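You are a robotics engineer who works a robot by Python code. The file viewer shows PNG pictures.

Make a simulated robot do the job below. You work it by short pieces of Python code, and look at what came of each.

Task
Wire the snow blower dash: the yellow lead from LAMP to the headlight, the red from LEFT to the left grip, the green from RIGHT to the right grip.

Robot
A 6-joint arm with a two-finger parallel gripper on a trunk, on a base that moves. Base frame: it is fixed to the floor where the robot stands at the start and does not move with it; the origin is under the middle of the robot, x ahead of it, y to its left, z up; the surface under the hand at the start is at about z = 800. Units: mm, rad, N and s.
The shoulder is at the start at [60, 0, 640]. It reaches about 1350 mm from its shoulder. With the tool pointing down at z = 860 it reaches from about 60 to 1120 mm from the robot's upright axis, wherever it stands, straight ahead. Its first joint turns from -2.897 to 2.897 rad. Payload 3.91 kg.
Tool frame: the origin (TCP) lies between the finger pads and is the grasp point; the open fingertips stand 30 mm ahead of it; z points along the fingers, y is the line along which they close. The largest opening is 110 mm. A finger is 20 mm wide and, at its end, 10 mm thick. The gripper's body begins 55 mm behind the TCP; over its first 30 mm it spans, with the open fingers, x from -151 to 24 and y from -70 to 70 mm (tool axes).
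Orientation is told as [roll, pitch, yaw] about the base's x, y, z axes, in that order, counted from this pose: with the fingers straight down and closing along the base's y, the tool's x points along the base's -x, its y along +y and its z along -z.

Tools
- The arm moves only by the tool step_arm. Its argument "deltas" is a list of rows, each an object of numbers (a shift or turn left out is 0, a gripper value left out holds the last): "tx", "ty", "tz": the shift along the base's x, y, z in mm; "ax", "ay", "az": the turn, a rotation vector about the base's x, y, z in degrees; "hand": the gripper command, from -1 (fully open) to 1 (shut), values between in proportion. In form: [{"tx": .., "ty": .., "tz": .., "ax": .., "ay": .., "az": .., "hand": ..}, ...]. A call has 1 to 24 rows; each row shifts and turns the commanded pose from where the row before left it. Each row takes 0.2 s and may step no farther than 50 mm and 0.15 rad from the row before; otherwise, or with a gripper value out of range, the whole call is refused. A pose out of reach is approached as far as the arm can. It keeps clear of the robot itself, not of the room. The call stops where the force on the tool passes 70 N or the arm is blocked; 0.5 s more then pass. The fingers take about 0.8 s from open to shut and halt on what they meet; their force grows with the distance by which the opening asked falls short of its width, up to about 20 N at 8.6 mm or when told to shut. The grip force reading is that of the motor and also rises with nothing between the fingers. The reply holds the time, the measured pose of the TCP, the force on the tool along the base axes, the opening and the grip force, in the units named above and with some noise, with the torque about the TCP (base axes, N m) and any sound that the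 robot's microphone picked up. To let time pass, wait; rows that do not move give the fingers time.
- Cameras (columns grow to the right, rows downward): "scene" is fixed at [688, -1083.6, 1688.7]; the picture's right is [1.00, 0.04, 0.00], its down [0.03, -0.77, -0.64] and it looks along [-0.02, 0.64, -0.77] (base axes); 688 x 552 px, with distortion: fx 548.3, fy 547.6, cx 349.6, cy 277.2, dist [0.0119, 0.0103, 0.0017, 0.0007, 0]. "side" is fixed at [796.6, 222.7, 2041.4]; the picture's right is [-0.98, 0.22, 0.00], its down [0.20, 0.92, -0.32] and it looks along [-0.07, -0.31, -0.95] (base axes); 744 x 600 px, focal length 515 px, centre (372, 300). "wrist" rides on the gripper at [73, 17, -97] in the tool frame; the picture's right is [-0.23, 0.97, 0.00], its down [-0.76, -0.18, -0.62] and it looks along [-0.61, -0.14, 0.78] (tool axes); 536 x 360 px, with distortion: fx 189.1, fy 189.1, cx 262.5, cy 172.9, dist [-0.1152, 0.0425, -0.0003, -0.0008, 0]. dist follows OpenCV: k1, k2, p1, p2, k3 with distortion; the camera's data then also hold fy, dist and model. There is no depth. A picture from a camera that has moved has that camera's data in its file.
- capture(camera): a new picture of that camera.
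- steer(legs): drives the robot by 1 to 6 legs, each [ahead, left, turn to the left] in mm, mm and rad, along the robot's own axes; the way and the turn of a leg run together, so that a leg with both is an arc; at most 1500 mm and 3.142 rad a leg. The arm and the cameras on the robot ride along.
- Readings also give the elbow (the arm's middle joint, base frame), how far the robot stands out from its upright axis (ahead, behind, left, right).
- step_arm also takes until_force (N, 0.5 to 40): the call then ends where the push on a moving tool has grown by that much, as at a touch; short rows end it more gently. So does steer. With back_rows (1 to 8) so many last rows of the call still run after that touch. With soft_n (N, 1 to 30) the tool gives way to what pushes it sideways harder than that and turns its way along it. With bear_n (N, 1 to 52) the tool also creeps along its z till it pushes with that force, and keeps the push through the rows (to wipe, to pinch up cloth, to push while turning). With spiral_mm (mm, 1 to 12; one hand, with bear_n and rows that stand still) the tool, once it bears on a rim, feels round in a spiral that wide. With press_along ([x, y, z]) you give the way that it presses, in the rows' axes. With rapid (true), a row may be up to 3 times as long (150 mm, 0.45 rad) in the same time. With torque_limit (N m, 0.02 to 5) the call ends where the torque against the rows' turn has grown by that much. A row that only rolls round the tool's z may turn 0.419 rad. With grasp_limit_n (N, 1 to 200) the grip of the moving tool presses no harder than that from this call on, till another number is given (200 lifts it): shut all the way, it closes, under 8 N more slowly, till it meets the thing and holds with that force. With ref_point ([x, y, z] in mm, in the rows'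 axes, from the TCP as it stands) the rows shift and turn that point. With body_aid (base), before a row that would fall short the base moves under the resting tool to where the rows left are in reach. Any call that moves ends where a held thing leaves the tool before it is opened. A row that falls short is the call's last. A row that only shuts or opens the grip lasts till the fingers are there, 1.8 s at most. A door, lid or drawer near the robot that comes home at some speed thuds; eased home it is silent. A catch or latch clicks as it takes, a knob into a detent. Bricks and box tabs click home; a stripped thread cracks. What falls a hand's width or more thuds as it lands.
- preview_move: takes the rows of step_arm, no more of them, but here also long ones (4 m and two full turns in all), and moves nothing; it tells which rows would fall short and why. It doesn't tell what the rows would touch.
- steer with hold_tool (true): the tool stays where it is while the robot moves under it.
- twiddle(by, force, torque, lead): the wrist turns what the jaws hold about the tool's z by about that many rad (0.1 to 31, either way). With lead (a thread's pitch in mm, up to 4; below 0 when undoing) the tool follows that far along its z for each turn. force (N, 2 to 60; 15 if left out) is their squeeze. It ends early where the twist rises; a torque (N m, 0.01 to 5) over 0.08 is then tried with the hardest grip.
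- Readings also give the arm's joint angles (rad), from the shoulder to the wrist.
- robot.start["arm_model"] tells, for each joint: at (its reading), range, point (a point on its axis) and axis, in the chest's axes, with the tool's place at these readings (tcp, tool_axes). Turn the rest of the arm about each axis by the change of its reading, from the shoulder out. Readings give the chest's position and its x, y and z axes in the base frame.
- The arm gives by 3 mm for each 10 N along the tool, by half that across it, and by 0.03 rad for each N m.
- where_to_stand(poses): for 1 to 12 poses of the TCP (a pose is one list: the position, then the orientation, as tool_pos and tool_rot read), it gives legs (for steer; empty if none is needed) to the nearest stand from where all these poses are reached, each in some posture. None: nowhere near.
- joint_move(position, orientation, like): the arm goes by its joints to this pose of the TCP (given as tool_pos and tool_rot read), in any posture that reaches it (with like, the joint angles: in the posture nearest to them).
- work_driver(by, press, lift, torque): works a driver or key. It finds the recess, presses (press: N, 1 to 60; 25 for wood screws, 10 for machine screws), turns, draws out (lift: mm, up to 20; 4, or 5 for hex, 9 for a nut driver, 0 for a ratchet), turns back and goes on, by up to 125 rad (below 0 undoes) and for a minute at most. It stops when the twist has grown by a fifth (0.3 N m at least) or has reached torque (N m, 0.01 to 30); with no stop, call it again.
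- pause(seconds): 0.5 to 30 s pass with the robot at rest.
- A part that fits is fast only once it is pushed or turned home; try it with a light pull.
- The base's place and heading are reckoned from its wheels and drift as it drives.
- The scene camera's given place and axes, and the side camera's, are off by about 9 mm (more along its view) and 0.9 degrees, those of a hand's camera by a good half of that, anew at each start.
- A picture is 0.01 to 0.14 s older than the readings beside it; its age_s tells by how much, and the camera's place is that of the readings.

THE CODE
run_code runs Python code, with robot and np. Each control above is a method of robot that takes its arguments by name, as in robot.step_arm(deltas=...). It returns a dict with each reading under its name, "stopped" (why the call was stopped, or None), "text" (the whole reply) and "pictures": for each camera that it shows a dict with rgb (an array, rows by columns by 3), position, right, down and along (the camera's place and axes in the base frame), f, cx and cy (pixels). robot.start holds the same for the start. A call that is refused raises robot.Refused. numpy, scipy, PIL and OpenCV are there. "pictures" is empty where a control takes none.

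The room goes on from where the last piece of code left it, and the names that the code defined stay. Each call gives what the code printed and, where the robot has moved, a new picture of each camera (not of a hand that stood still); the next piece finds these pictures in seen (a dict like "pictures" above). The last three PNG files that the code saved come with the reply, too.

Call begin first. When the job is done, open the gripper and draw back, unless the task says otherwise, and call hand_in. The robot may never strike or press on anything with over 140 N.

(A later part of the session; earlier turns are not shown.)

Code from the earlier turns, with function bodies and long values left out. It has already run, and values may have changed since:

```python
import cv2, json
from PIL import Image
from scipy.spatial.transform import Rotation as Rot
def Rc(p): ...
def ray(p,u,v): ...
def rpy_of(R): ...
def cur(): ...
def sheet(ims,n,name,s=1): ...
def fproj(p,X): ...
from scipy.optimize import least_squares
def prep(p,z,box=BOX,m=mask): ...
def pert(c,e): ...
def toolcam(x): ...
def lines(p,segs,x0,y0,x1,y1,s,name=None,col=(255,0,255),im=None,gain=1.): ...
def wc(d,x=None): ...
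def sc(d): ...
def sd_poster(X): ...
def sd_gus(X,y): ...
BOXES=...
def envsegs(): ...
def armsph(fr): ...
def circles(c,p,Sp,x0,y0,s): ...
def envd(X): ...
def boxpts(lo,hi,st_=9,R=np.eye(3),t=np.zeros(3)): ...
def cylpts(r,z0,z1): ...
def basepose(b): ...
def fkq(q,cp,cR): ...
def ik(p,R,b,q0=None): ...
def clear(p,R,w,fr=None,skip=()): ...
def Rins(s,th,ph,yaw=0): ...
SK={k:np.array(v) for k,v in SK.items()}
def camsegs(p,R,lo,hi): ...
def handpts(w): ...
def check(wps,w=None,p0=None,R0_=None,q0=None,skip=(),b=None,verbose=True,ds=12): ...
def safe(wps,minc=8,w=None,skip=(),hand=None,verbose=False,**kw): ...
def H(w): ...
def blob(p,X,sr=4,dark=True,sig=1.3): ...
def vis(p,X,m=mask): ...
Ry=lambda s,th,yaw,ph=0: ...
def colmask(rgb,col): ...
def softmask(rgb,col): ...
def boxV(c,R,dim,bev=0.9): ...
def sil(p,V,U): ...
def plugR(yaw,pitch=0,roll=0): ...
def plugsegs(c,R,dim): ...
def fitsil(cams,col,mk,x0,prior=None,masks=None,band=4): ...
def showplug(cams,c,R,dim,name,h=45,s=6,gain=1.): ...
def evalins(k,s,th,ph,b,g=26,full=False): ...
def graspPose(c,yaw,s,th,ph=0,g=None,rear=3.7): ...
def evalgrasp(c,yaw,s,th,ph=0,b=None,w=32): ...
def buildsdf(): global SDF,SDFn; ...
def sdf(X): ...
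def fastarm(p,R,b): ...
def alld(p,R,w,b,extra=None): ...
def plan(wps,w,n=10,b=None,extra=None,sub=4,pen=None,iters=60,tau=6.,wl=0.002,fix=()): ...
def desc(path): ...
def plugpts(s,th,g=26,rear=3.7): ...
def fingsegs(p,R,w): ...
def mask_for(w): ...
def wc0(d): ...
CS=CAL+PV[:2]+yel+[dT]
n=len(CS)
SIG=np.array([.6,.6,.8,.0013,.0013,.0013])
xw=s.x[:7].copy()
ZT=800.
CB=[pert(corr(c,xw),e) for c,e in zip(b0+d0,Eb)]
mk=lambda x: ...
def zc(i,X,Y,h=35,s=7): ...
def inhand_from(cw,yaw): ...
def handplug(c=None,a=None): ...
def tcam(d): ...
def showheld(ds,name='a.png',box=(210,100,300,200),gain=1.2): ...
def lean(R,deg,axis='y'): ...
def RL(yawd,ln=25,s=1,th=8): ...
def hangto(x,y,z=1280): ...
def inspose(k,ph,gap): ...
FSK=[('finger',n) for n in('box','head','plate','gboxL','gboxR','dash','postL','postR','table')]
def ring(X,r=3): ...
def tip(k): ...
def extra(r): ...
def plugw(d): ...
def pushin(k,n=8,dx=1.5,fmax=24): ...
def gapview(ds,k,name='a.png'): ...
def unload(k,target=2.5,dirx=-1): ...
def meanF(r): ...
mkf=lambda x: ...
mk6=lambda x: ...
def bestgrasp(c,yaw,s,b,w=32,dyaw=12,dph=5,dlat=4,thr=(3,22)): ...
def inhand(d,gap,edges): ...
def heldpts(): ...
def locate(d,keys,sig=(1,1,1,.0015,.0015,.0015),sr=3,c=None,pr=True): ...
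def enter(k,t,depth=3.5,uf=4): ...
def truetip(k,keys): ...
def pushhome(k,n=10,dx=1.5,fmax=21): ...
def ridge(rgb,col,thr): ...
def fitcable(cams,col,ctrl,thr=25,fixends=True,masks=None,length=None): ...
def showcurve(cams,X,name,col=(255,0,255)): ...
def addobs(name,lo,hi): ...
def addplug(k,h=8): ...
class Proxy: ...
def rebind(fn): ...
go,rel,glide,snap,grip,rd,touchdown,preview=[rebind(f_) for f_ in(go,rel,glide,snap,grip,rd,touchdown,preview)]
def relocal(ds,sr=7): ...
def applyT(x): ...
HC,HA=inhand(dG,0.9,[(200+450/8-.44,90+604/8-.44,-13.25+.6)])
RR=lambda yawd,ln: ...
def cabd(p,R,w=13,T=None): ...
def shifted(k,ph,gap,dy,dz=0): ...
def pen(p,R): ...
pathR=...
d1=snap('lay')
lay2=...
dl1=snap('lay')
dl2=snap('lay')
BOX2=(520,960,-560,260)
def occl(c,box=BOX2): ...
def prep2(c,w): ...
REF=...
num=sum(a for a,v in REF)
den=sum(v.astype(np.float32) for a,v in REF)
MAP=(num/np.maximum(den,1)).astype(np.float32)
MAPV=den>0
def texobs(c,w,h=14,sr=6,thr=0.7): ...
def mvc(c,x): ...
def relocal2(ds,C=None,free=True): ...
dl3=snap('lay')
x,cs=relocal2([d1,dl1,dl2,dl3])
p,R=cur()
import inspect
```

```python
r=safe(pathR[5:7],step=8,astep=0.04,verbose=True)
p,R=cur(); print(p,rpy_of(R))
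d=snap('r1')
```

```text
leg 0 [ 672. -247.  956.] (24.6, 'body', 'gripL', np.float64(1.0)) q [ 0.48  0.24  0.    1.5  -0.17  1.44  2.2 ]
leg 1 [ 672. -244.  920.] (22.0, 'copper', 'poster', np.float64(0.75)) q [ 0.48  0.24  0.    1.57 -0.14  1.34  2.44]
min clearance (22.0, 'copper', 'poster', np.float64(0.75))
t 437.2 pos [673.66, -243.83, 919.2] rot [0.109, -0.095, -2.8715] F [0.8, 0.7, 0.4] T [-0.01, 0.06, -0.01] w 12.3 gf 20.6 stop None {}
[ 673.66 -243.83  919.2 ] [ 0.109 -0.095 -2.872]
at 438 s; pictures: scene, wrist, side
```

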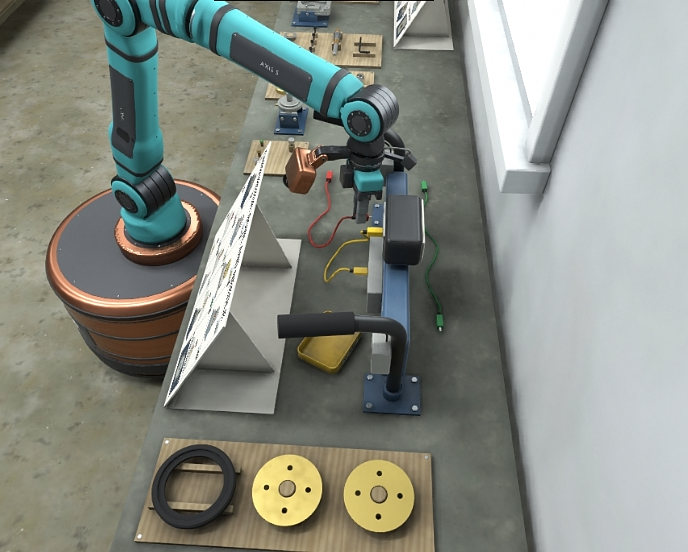

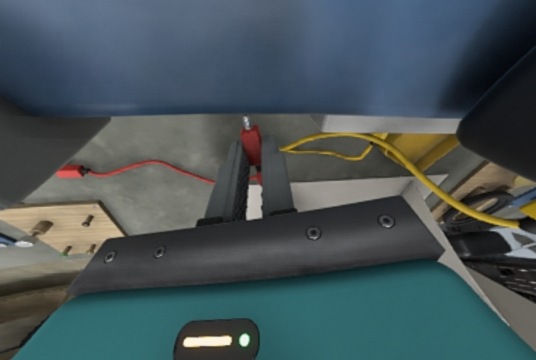

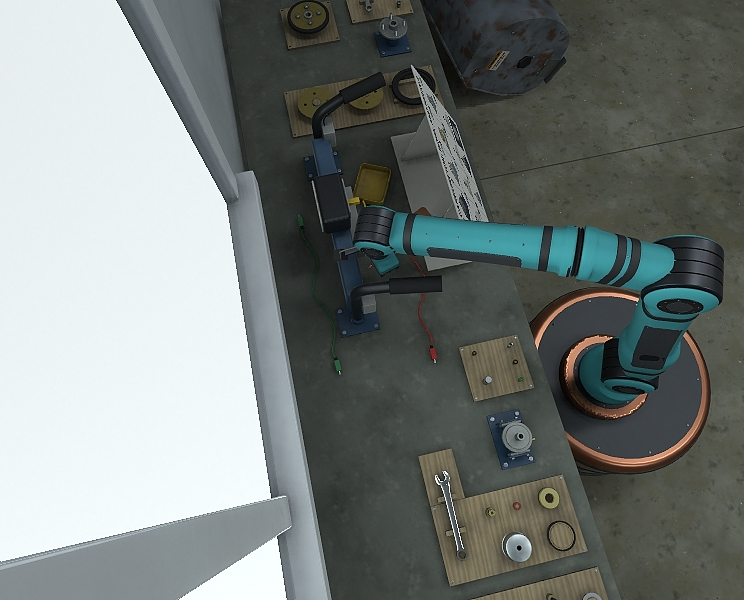

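```python
r=safe(pathR[7:],step=6,astep=0.04,verbose=True,skip=FSK)
p,R=cur(); print(p,rpy_of(R)); print(tip('LEFT'))
d=snap('r2')
from PIL import Image
Image.fromarray(d['wrist']['rgb']).resize((1072,720),Image.BICUBIC).save('a.png') if 'wrist' in d else print(d.keys())
```

```text
leg 0 [ 659. -253.  895.] (23.5, 'body', 'gboxL', np.float64(0.17)) q [ 0.53  0.19  0.    1.68 -0.06  1.15  2.65]
min clearance (23.5, 'body', 'gboxL', np.float64(0.17))
t 439.7 pos [657.79, -252.1, 894.5] rot [0.101, 0.082, -3.1395] F [-0.3, -0.1, 1.7] T [0.01, 0.01, 0.01] w 12.3 gf 19.7 stop None {}
[ 657.79 -252.1   894.5 ] [ 0.101  0.082 -3.139]
[-4.73 63.24 -0.06]
at 440 s; pictures: scene, wrist, side, a.png
```

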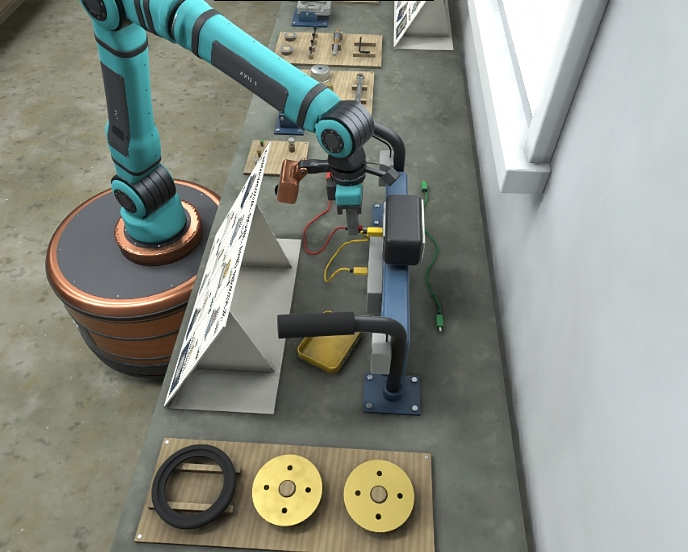

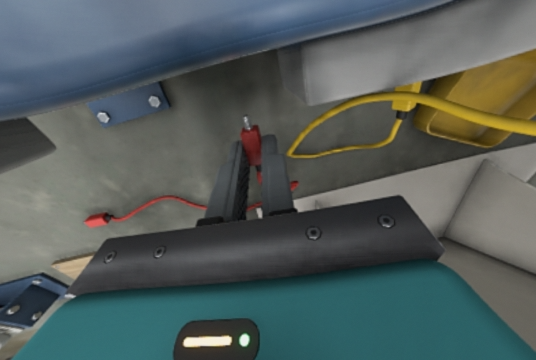

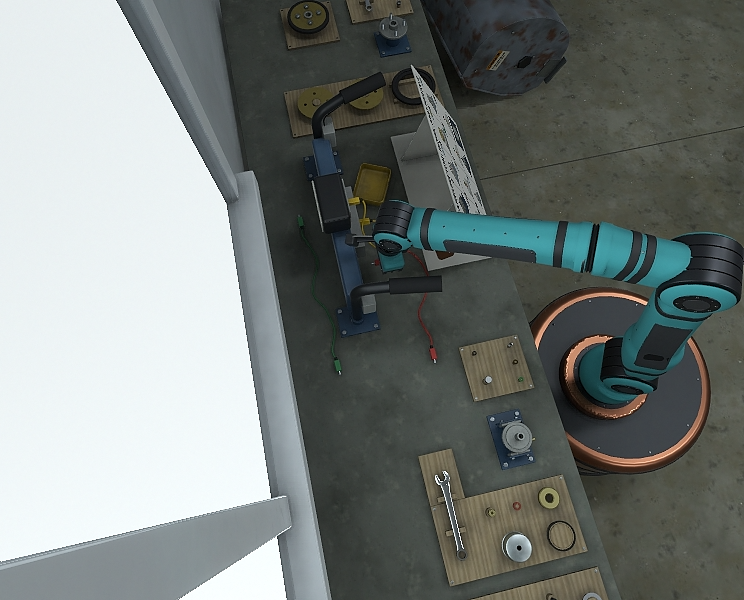

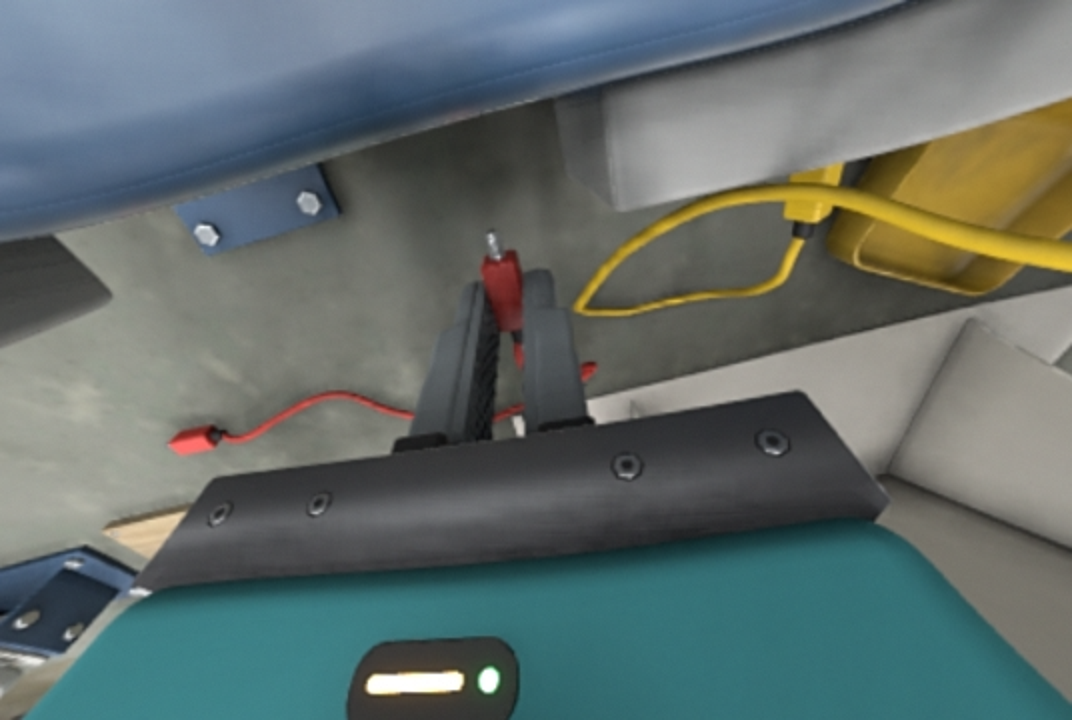

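```python
for w in [shifted('LEFT',-11,4,40),shifted('LEFT',-17,4,20)]:
    print(check([w],skip=FSK))
    glide(*w)
    print(tip('LEFT'))
d=snap('r3')
Image.fromarray(d['wrist']['rgb']).resize((1072,720),Image.BICUBIC).save('a.png')
```

```text
leg 0 [ 659. -273.  894.] (19.0, 'copper', 'gus1', np.float64(1.0)) q [ 0.53  0.19  0.    1.68 -0.14  1.11  2.68]
(19.0, 'copper', 'gus1', np.float64(1.0))
t 442.0 pos [657.91, -273.8, 895.1] rot [0.192, 0.079, -3.1355] F [0.7, 0.7, -0.4] T [-0.03, 0.03, -0.01] w 12.3 gf 19.8 stop None {}
[-4.69 39.18  0.82]
leg 0 [ 659. -291.  894.] (16.8, 'copper', 'gus1', np.float64(0.5)) q [ 0.53  0.19  0.    1.69 -0.25  1.05  2.73]
(16.8, 'copper', 'gus1', np.float64(0.5))
t 443.6 pos [659.76, -290.62, 892.5] rot [0.298, 0.083, -3.1235] F [-1.0, 1.1, 0.2] T [-0.03, 0.03, 0.0] w 12.2 gf 20.4 stop None {}
[-2.69 19.89 -0.95]
at 444 s; pictures: scene, wrist, side, a.png
```

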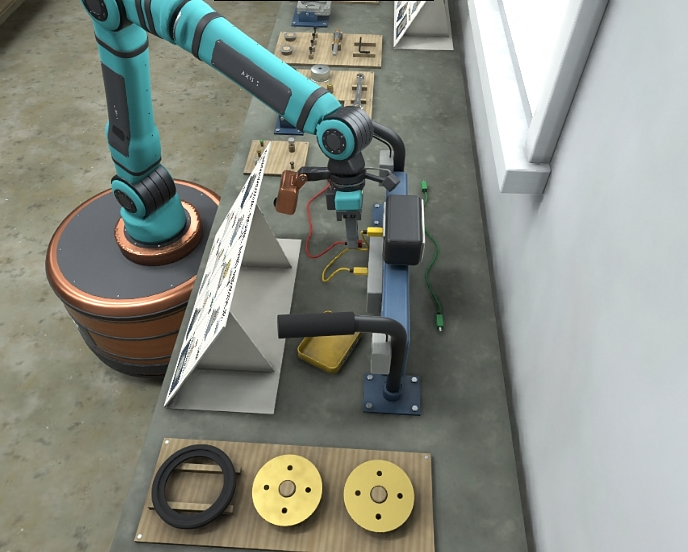

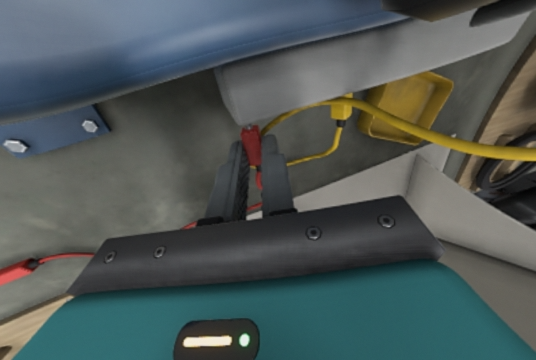

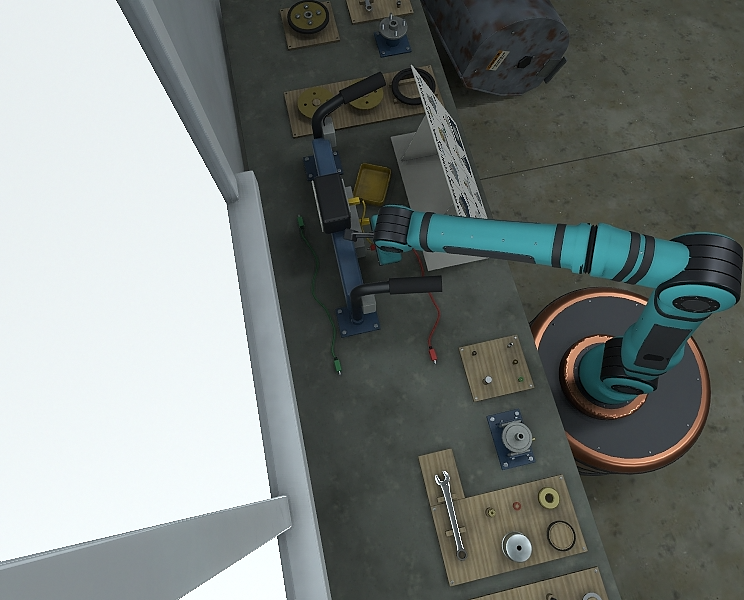

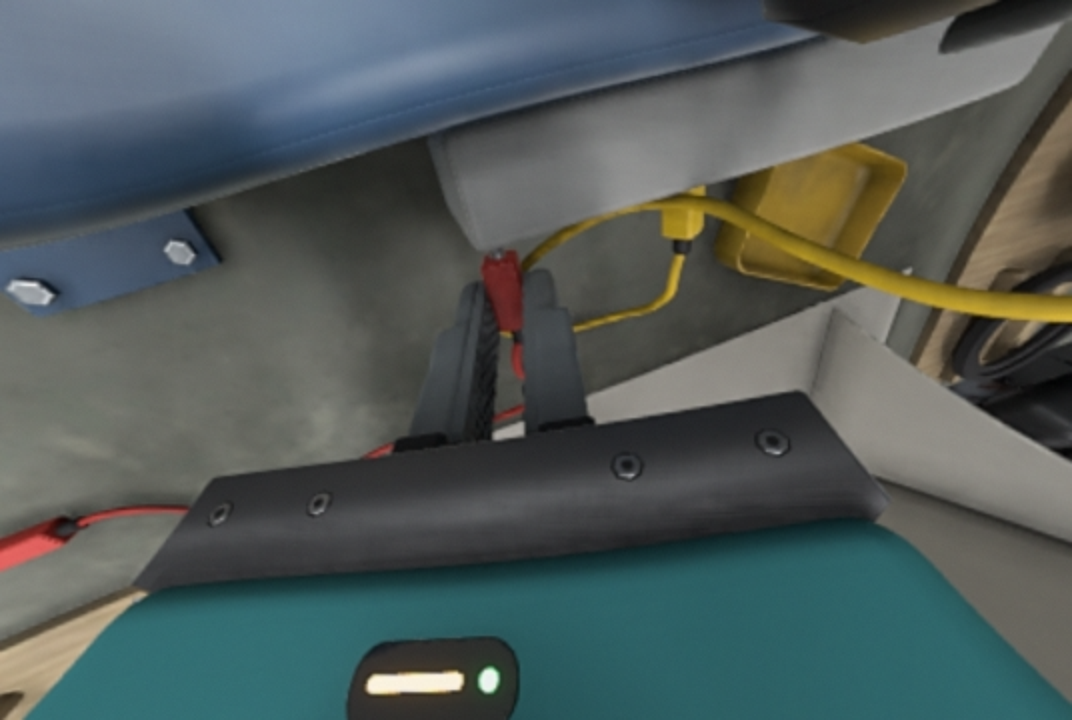

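```python
im=Image.fromarray(d['scene']['rgb']).crop((300,200,420,300)).resize((1080,900),Image.LANCZOS); im.save('a.png')
im=Image.fromarray(d['wrist']['rgb']).crop((200,90,380,210)).resize((1080,720),Image.LANCZOS); im.save('b.png')
```

```text
at 444 s; pictures: a.png, b.png
```

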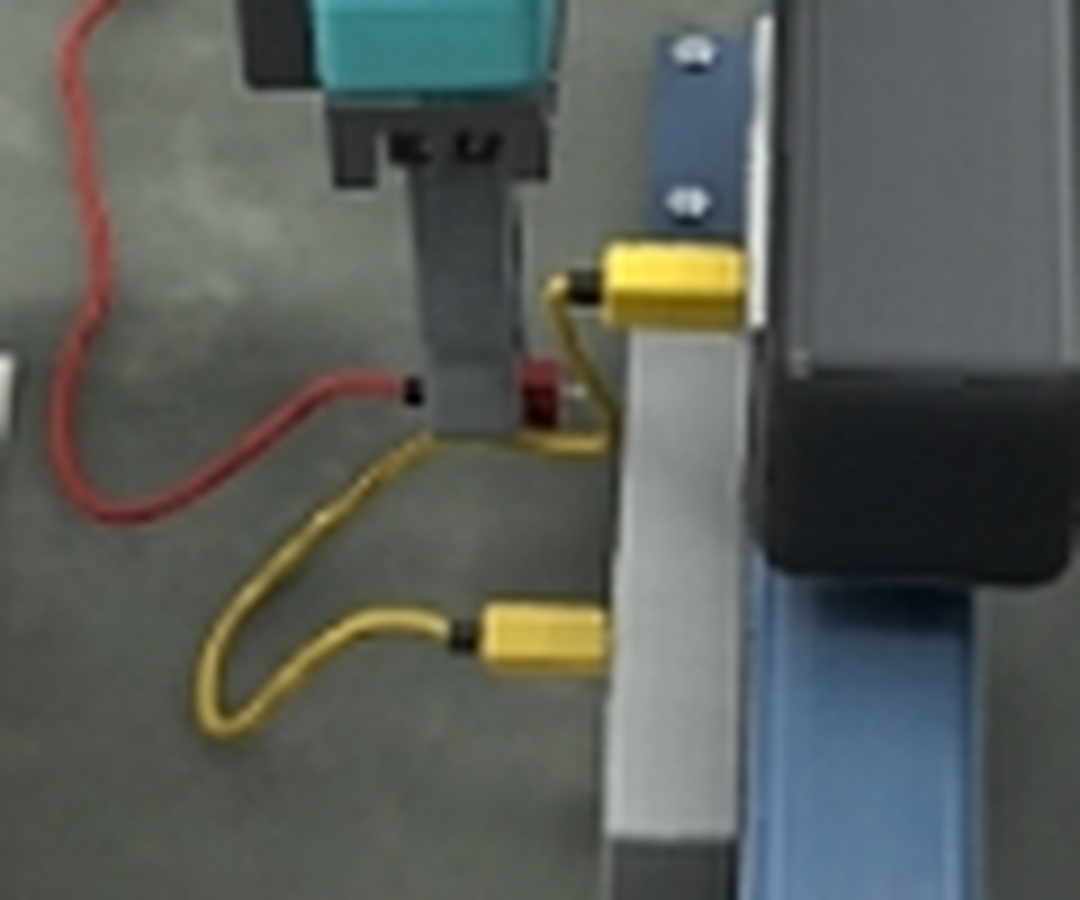

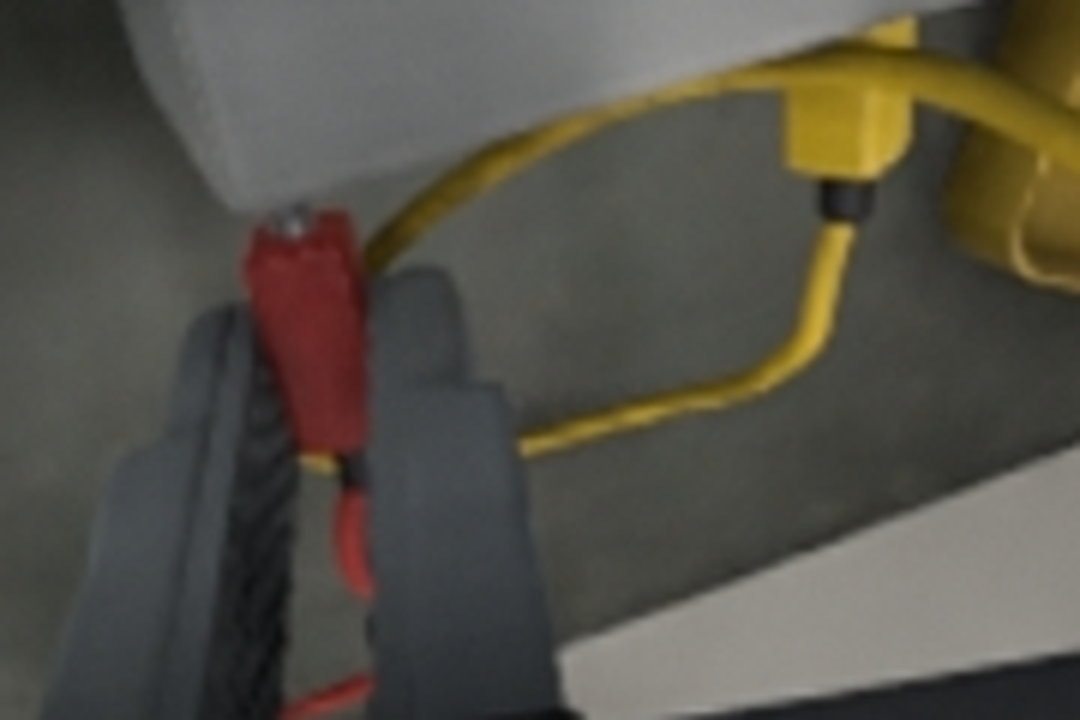

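```python
w=inspose('LEFT',-23,4.5)
print(check([w],skip=FSK))
glide(*w)
print(tip('LEFT'))
d=snap('r4')
out=relocal2([d]); print(out[0] if isinstance(out,tuple) else out)
im=Image.fromarray(d['scene']['rgb']).crop((300,200,420,300)).resize((1080,900),Image.LANCZOS); im.save('a.png')
im=Image.fromarray(d['wrist']['rgb']).crop((170,70,380,210)).resize((1050,700),Image.LANCZOS); im.save('b.png')
```

```text
leg 0 [ 658. -308.  893.] (14.8, 'copper', 'gus1', np.float64(1.0)) q [ 0.52  0.19  0.    1.71 -0.37  1.    2.79]
(14.8, 'copper', 'gus1', np.float64(1.0))
t 445.9 pos [656.61, -309.29, 893.3] rot [0.401, 0.075, -3.1155] F [0.4, 0.5, -0.2] T [-0.02, 0.04, -0.02] w 12.2 gf 19.7 stop None {}
[-5.97 -1.21  0.57]
n [39] shift [ 0.917 -0.585  2.733] med px 0.24557503487160662
[[ 0.013 -0.008  1.84   0.911  0.116  0.051]]
[ 0.917 -0.585  0.003]
at 446 s; pictures: scene, wrist, side, a.png, b.png
```

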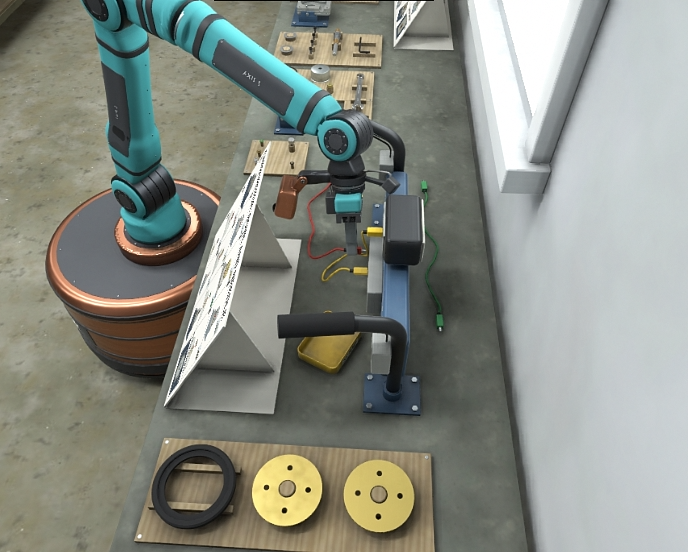

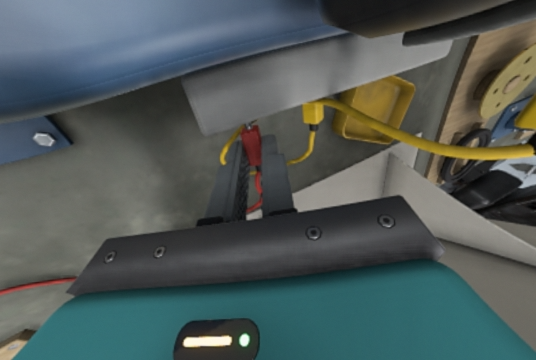

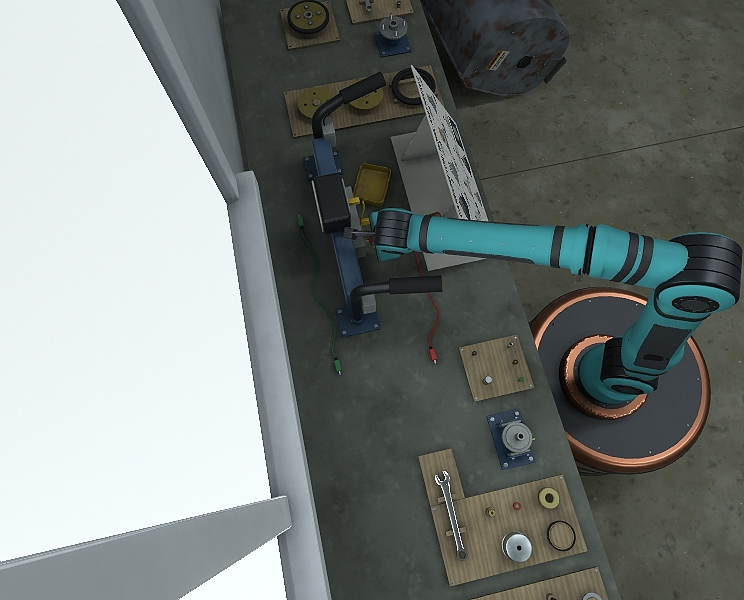

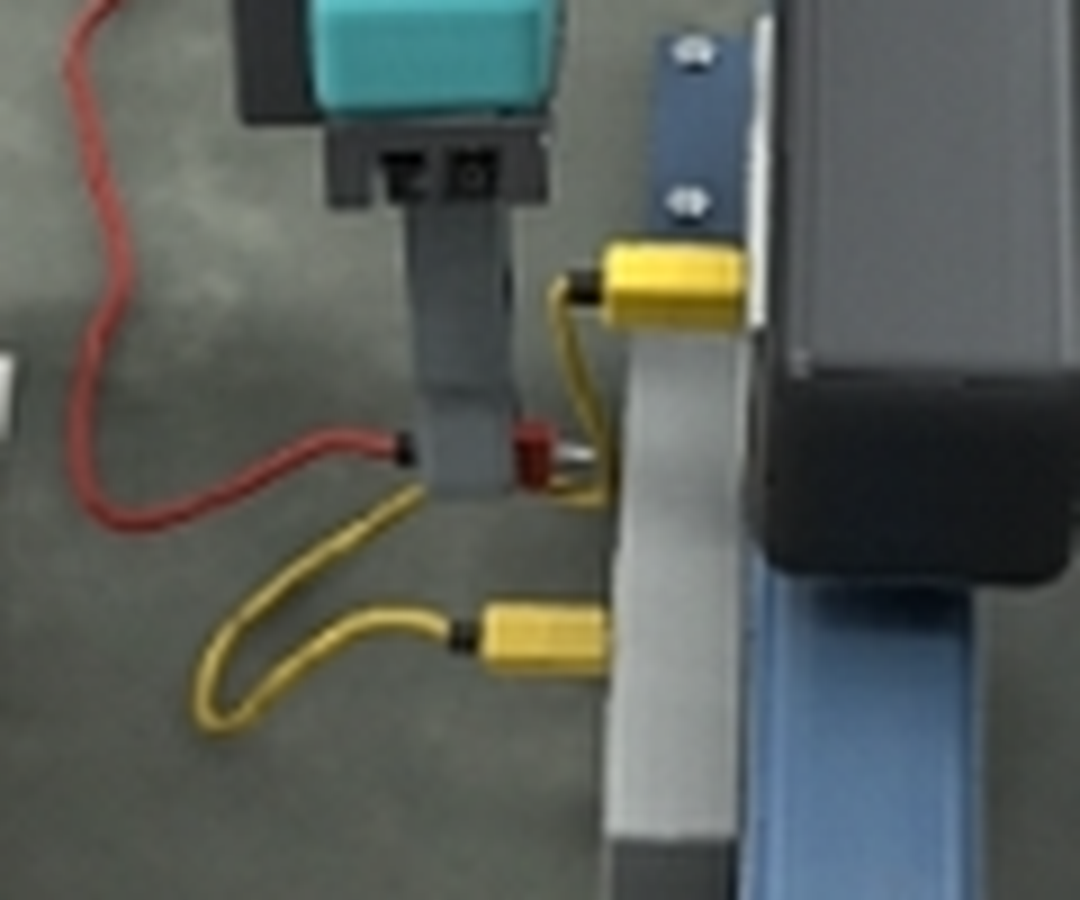

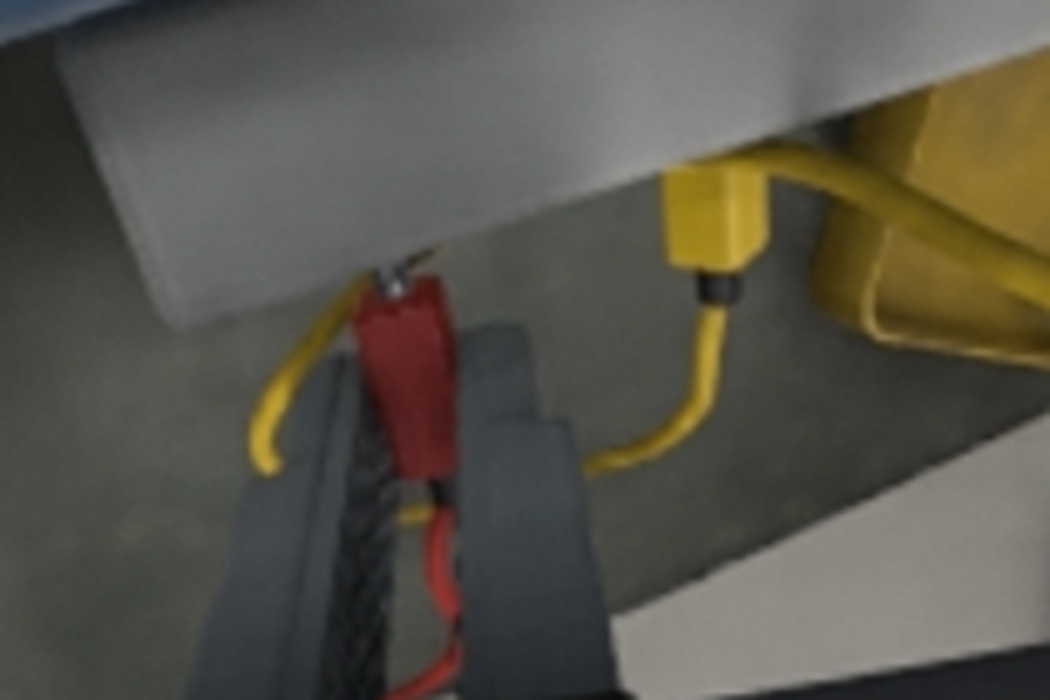

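```python
cw=wc(d); cs=sc(d); print(cw.keys())
print(out[1][0].keys() if isinstance(out[1],list) else type(out[1]))
print([b for b in BOXES] if not isinstance(BOXES,dict) else BOXES)
```

```text
dict_keys(['position', 'right', 'down', 'along', 'f', 'cx', 'cy', 'fy', 'dist', 'model', 'age_s', 'rgb'])
dict_keys(['position', 'right', 'down', 'along', 'f', 'cx', 'cy', 'fy', 'dist', 'model', 'age_s', 'rgb'])
{'table': ([325, -3000, 700], [965, 3000, 800.0]), 'wall': (array([  973.4, -3000.3,     0.6]), array([1198.4, 2999.7, 3000.6])), 'sill': (array([ 896.4, -394.3, 1085.6]), array([ 978.4, 1499.7, 1148.6])), 'frame': (array([ 933.4, -365.3, 1148.6]), array([ 978.4, 1499.7, 2500.6])), 'dash': (array([ 721.4, -586.3,  836.6]), array([ 767.4, -160.3,  951.6])), 'box': (array([ 692.4, -457.3,  847.6]), array([ 720.4, -289.3,  908.6])), 'head': (array([ 718.4, -433.3,  963.6]), array([ 782.4, -313.3, 1019.6])), 'gboxL': (array([ 705.4, -167.3,  912.6]), array([ 734.4, -122.3,  968.6])), 'gboxR': (array([ 703.4, -624.3,  911.6]), array([ 732.4, -579.3,  967.6])), 'footL': (array([ 695.4, -183.3,  800.6]), array([ 795.4, -107.3,  812.6])), 'footR': (array([ 693.4, -638.3,  800.6]), array([ 794.4, -562.3,  812.6])), 'pbase': (array([ 348.4, -652.3,  800.6]), array([ 542.4, -230.3,  806.6])), 'tray': (array([ 570.4, -565.3,  800.6]), array([ 678.4, -445.3,  826.6])), 'board': (array([ 333.4, -865.3,  800.6]), array([ 806.4, -692.3,  850.6])), 'board2': (array([363.4, -45.3, 800.6]), array([518.4, 119.7, 850.6])), 'carb': (array([393.4, 149.7, 800.6]), array([498.4, 269.7, 920.6])), 'board3': (array([328.4, 204.7, 800.6]), array([691.4, 519.7, 830.6])), 'plate': (array([ 715.4, -418.3,  968.6]), array([ 719.4, -328.3, 1015.6])), 'stalk': (array([ 728.4, -395.3,  940.6]), array([ 763.4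, -351.3,  965.6])), 'plugHEAD': (array([ 678.648, -380.276,  972.751]), array([ 715.648, -366.276,  986.751])), 'plugLAMP': (array([ 656.033, -382.127,  860.183]), array([ 693.033, -364.127,  878.183]))}
at 446 s; pictures: none, as the robot has not moved
```

```python
cwc=out[1][0]
im=Image.fromarray(d['wrist']['rgb']).crop((210,100,290,180)).resize((960,960),Image.BICUBIC); 
a=np.asarray(im).astype(float)*1.4; Image.fromarray(np.clip(a,0,255).astype(np.uint8)).save('b.png')
im=Image.fromarray(d['scene']['rgb']).crop((335,222,385,272)).resize((1000,1000),Image.BICUBIC)
a=np.asarray(im).astype(float)*1.4; Image.fromarray(np.clip(a,0,255).astype(np.uint8)).save('a.png')
def rayx(c,u,v,xv):
    o,r=ray(c,u,v); return o+r*(xv-o[0])/r[0]
for (u,v) in [(330,100),(320,100),(256,120.5),(244,126.5),(232,140),(223,155),(223,163)]:
    print((u,v),[np.round(rayx(cwc,u,v,xv),1) for xv in (690,685,675,665)])
print(fproj(cs,np.array([SK['LEFT']])),fproj(cwc,np.array([SK['LEFT']])))
```

```text
(330, 100) [array([ 690. , -362.4,  905.5]), array([ 685. , -373.7,  891.2]), array([ 675. , -396.5,  862.6]), array([ 665. , -419.3,  834. ])]
(320, 100) [array([ 690. , -359.6,  899.7]), array([ 685. , -370.6,  884.5]), array([ 675. , -392.5,  854.1]), array([ 665. , -414.4,  823.6])]
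(256, 120.5) [array([ 690. , -318.8,  896.7]), array([ 685. , -323.3,  881. ]), array([ 675. , -332.3,  849.7]), array([ 665. , -341.3,  818.3])]
(244, 126.5) [array([ 690. , -310.7,  899.5]), array([ 685. , -313.9,  884.2]), array([ 675. , -320.4,  853.7]), array([ 665. , -326.9,  823.2])]
(232, 140) [array([ 690. , -300.7,  912. ]), array([ 685. , -302.4,  898.8]), array([ 675. , -305.7,  872.2]), array([ 665. , -309. ,  845.7])]
(223, 155) [array([ 690. , -293.7,  924.3]), array([ 685. , -294.2,  913. ]), array([ 675. , -295.3,  890.4]), array([ 665. , -296.4,  867.7])]
(223, 163) [array([ 690. , -292.3,  931.2]), array([ 685. , -292.6,  921. ]), array([ 675. , -293.2,  900.5]), array([ 665. , -293.9,  880. ])]
[[368.137 250.753]] [[240.023 107.827]]
at 446 s; pictures: b.png, a.png
```

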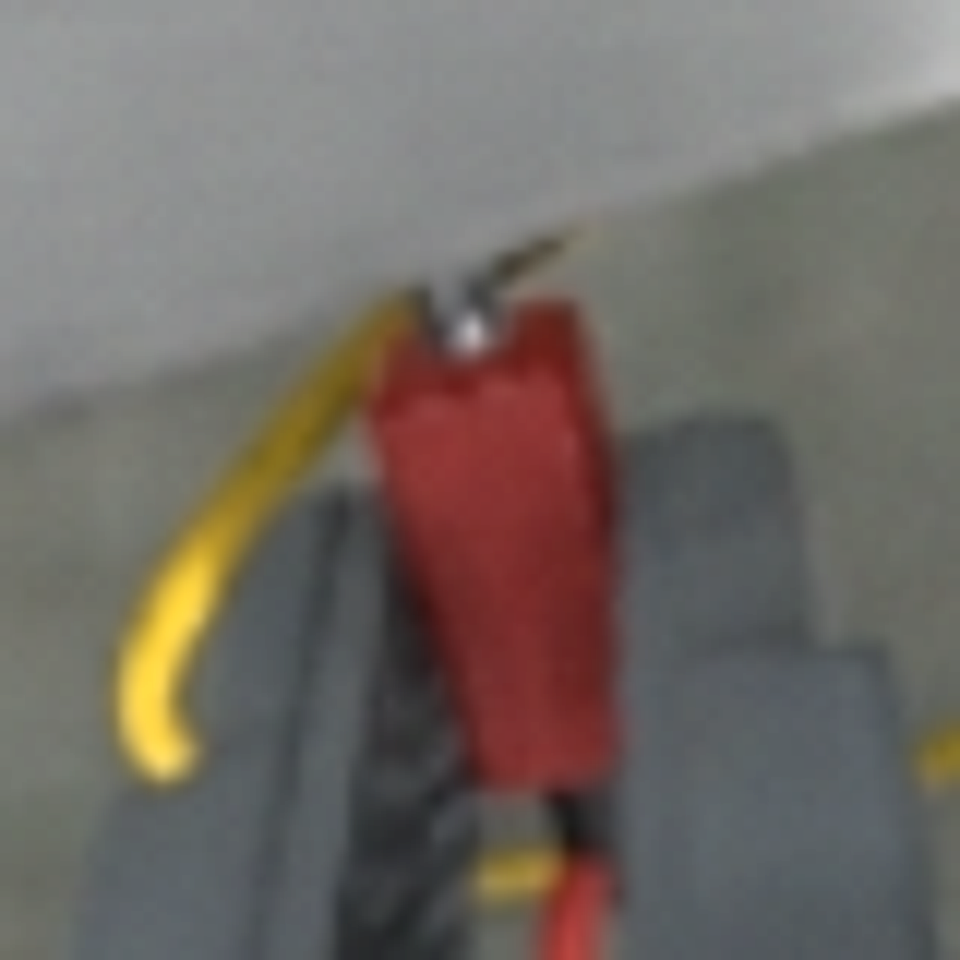

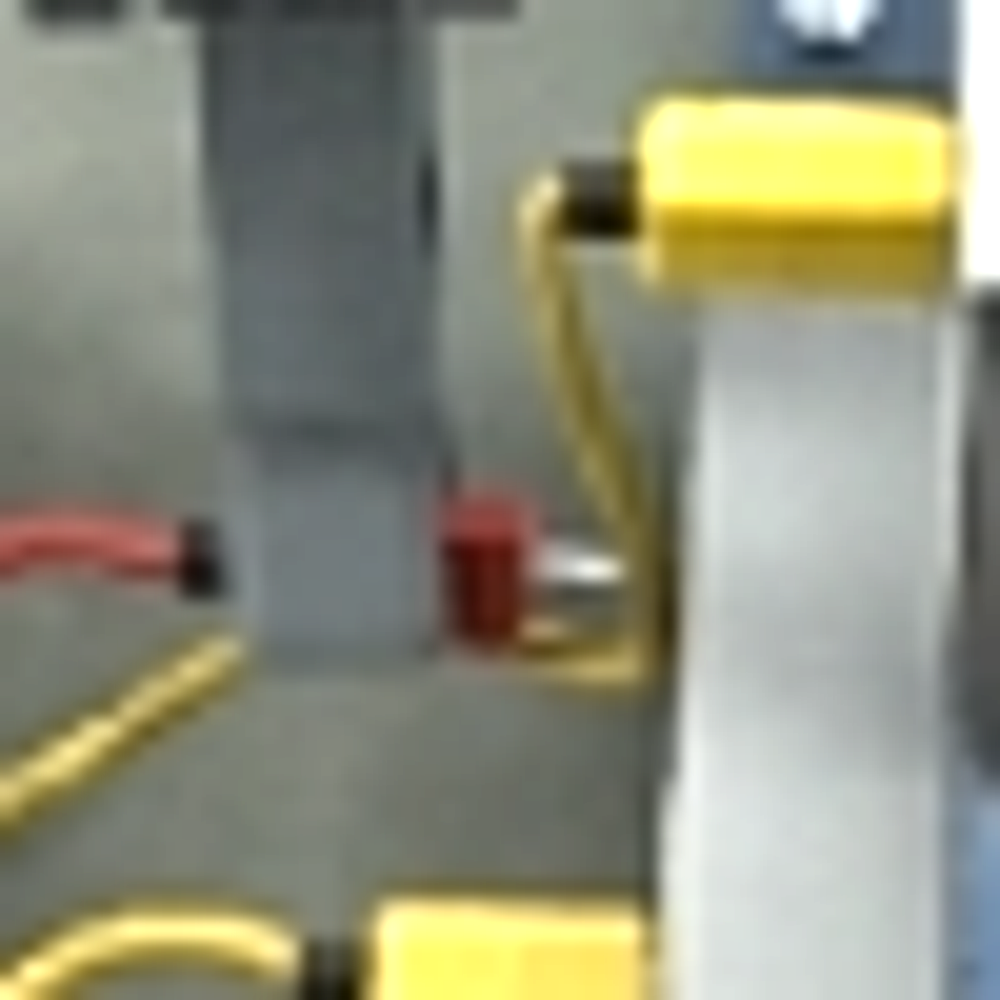

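```python
def tipfrom(cc,k):
    tc=toolcam(xw); Rw=Rc(cc).T@Rc(tc); pw=cc['position']-Rw@tc['position']
    return (pw+Rw@(HC+HA*23.25)-SK[k]).round(2)
d2=snap('r5')
o2=relocal2([d,d2],free=False)
for c in o2[1]: print(tipfrom(c,'LEFT'))
print('free',tipfrom(cwc,'LEFT'),'read',tip('LEFT'))
c=o2[1][1]
X=np.array([SK['LAMP']-[26.5,0,0],SK['LAMP']-[34.5,0,0]])
print(fproj(c,X),fproj(cwc,X))
segs=[(SK['LAMP']-[34.5,0,0],SK['LAMP']-[0,0,0]),(SK['LAMP']-[34.5,4,0],SK['LAMP']-[34.5,-4,0])]
lines(c,segs,285,90,345,150,16,'a.png')
```

```text
n [39, 39] shift [ 0.194 -0.272  0.449] med px 0.26302094249120955
[[ 0.226 -0.29   1.67   0.802 -0.105  0.488]
 [ 0.189 -0.268  1.534  0.842 -0.045  0.467]]
[-5.63 -1.34  1.9 ]
[-5.68 -1.31  1.82]
free [-5.29 -1.38  2.08] read [-5.97 -1.21  0.57]
[[312.982 118.981]
 [313.909 128.206]] [[312.744 119.533]
 [313.657 128.725]]
at 447 s; pictures: scene, wrist, side, a.png
```

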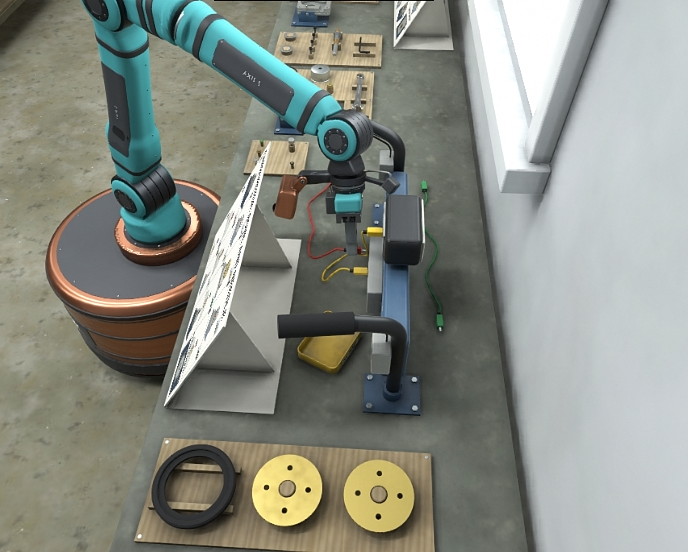

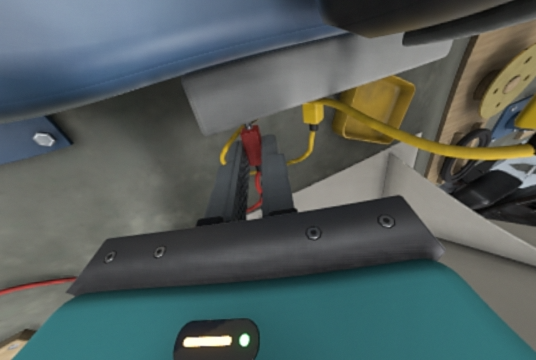

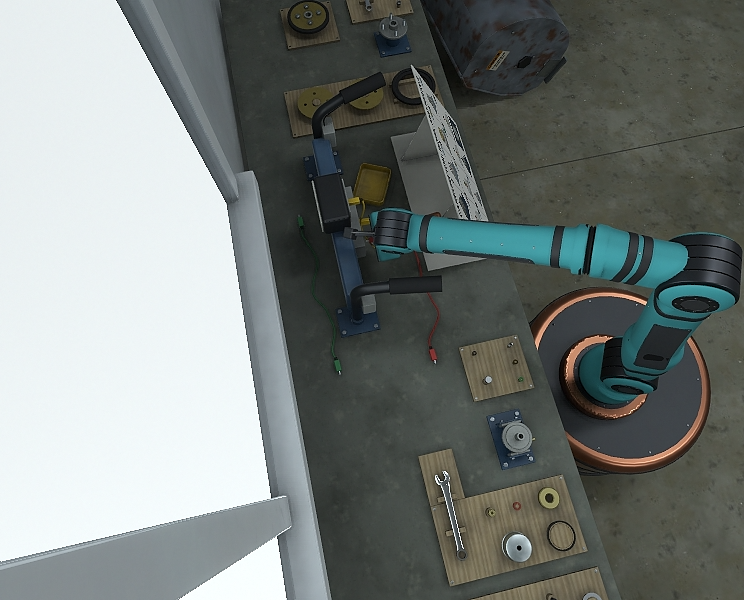

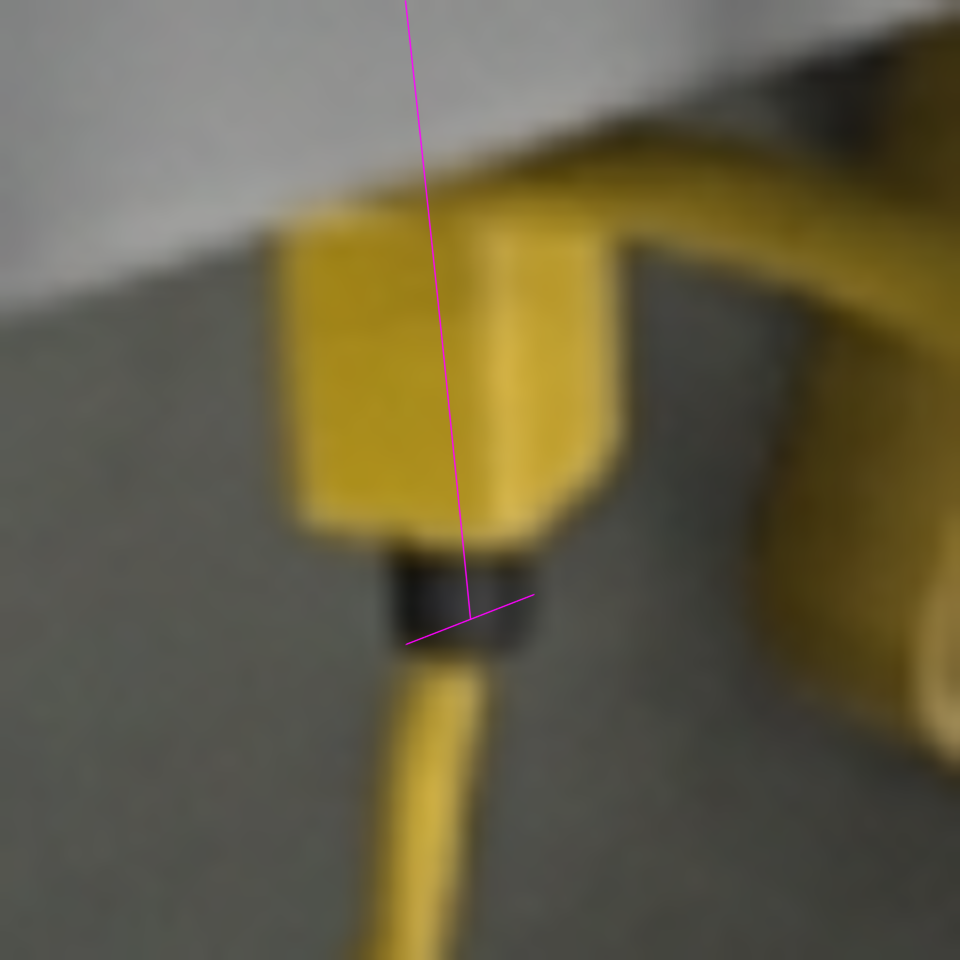

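```python
rel(dy=1.3,dz=-1.3,n=2,still=2)
r=enter('LEFT',np.array([-5.6,0,0.3]),depth=3.0,uf=4)
d=snap('r6')
im=Image.fromarray(d['scene']['rgb']).crop((335,222,385,272)).resize((800,800),Image.BICUBIC)
a=np.asarray(im).astype(float)*1.3
im=Image.fromarray(d['wrist']['rgb']).crop((210,100,290,180)).resize((800,800),Image.BICUBIC); 
b=np.asarray(im).astype(float)*1.4; Image.fromarray(np.clip(np.hstack([a,b]),0,255).astype(np.uint8)).save('a.png')
```

```text
t 447.8 pos [658.22, -307.81, 891.1] rot [0.401, 0.075, -3.1155] F [-0.6, 0.4, 0.0] T [0.01, 0.01, 0.0] w 12.2 gf 19.8 stop None {}
  >> ["stopped in row 9: the force on the tool changed by as much as was asked; the commanded pose now lies on the row's line, as far along as the tool got"]
  tip [1.02 0.62 0.39] F [-0.4, -1.0, 2.8] T [-0.04, -0.08, -0.04] w 12.2
  >> ['mean force: [-0.48, -1.18, 2.19]']
at 451 s; pictures: scene, wrist, side, a.png
```

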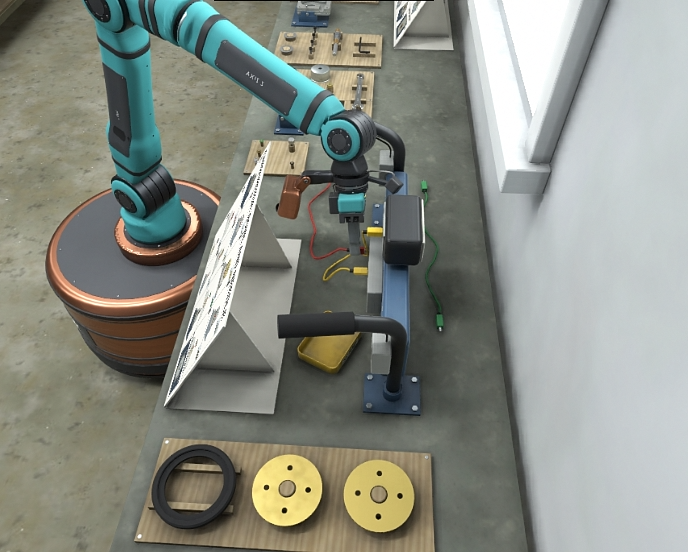

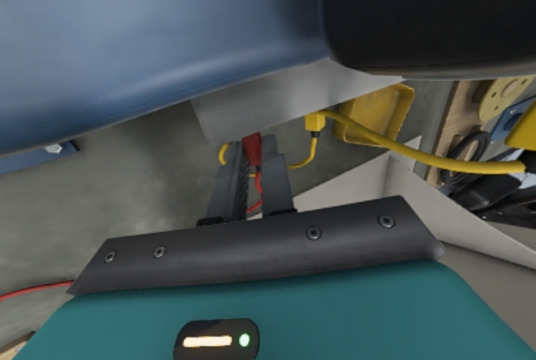

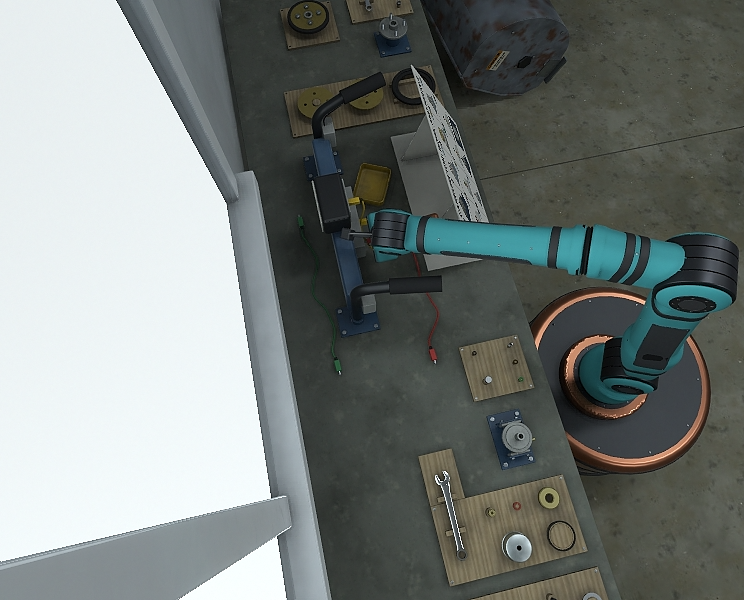

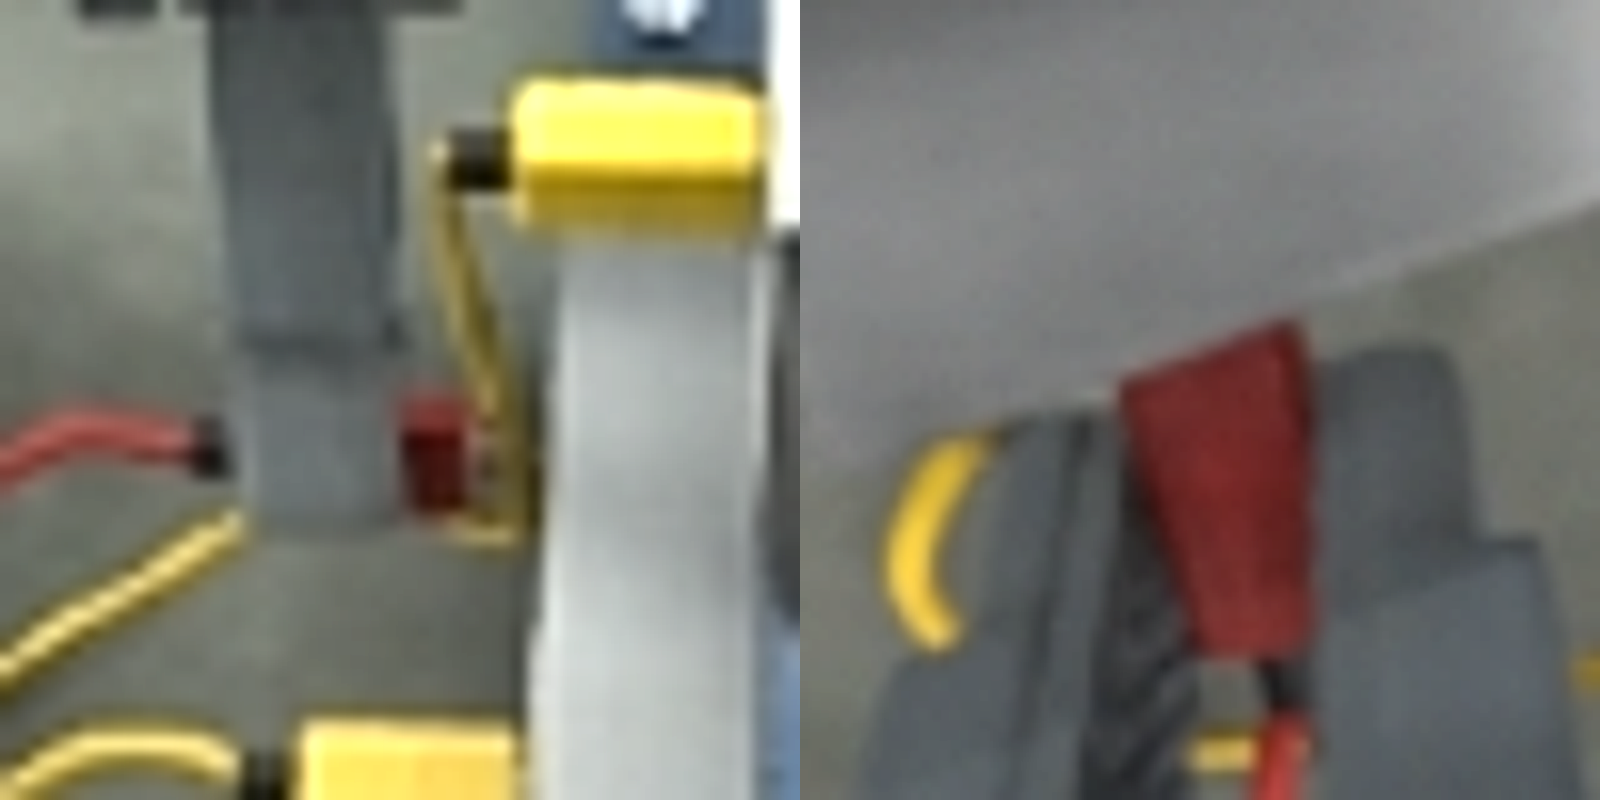

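```python
rel(dy=-0.2,dz=0.4,n=1,still=3)
s_=pushhome('LEFT',n=3,dx=1.0,fmax=10)
```

```text
t 452.1 pos [663.62, -307.35, 893.1] rot [0.403, 0.075, -3.1175] F [0.2, -0.3, 3.0] T [-0.06, -0.08, -0.05] w 12.2 gf 20.1 stop None {}
F [-1.61 -1.05  2.24] tip [1.47 0.61 0.43] w 12.2 [] 
F [-2.47 -0.89  2.4 ] tip [2.08 1.01 0.23] w 12.2 [] 
F [-2.61 -1.3  -0.04] tip [2.44 0.94 0.27] w 12.2 []
at 455 s; pictures: scene, wrist, side
```

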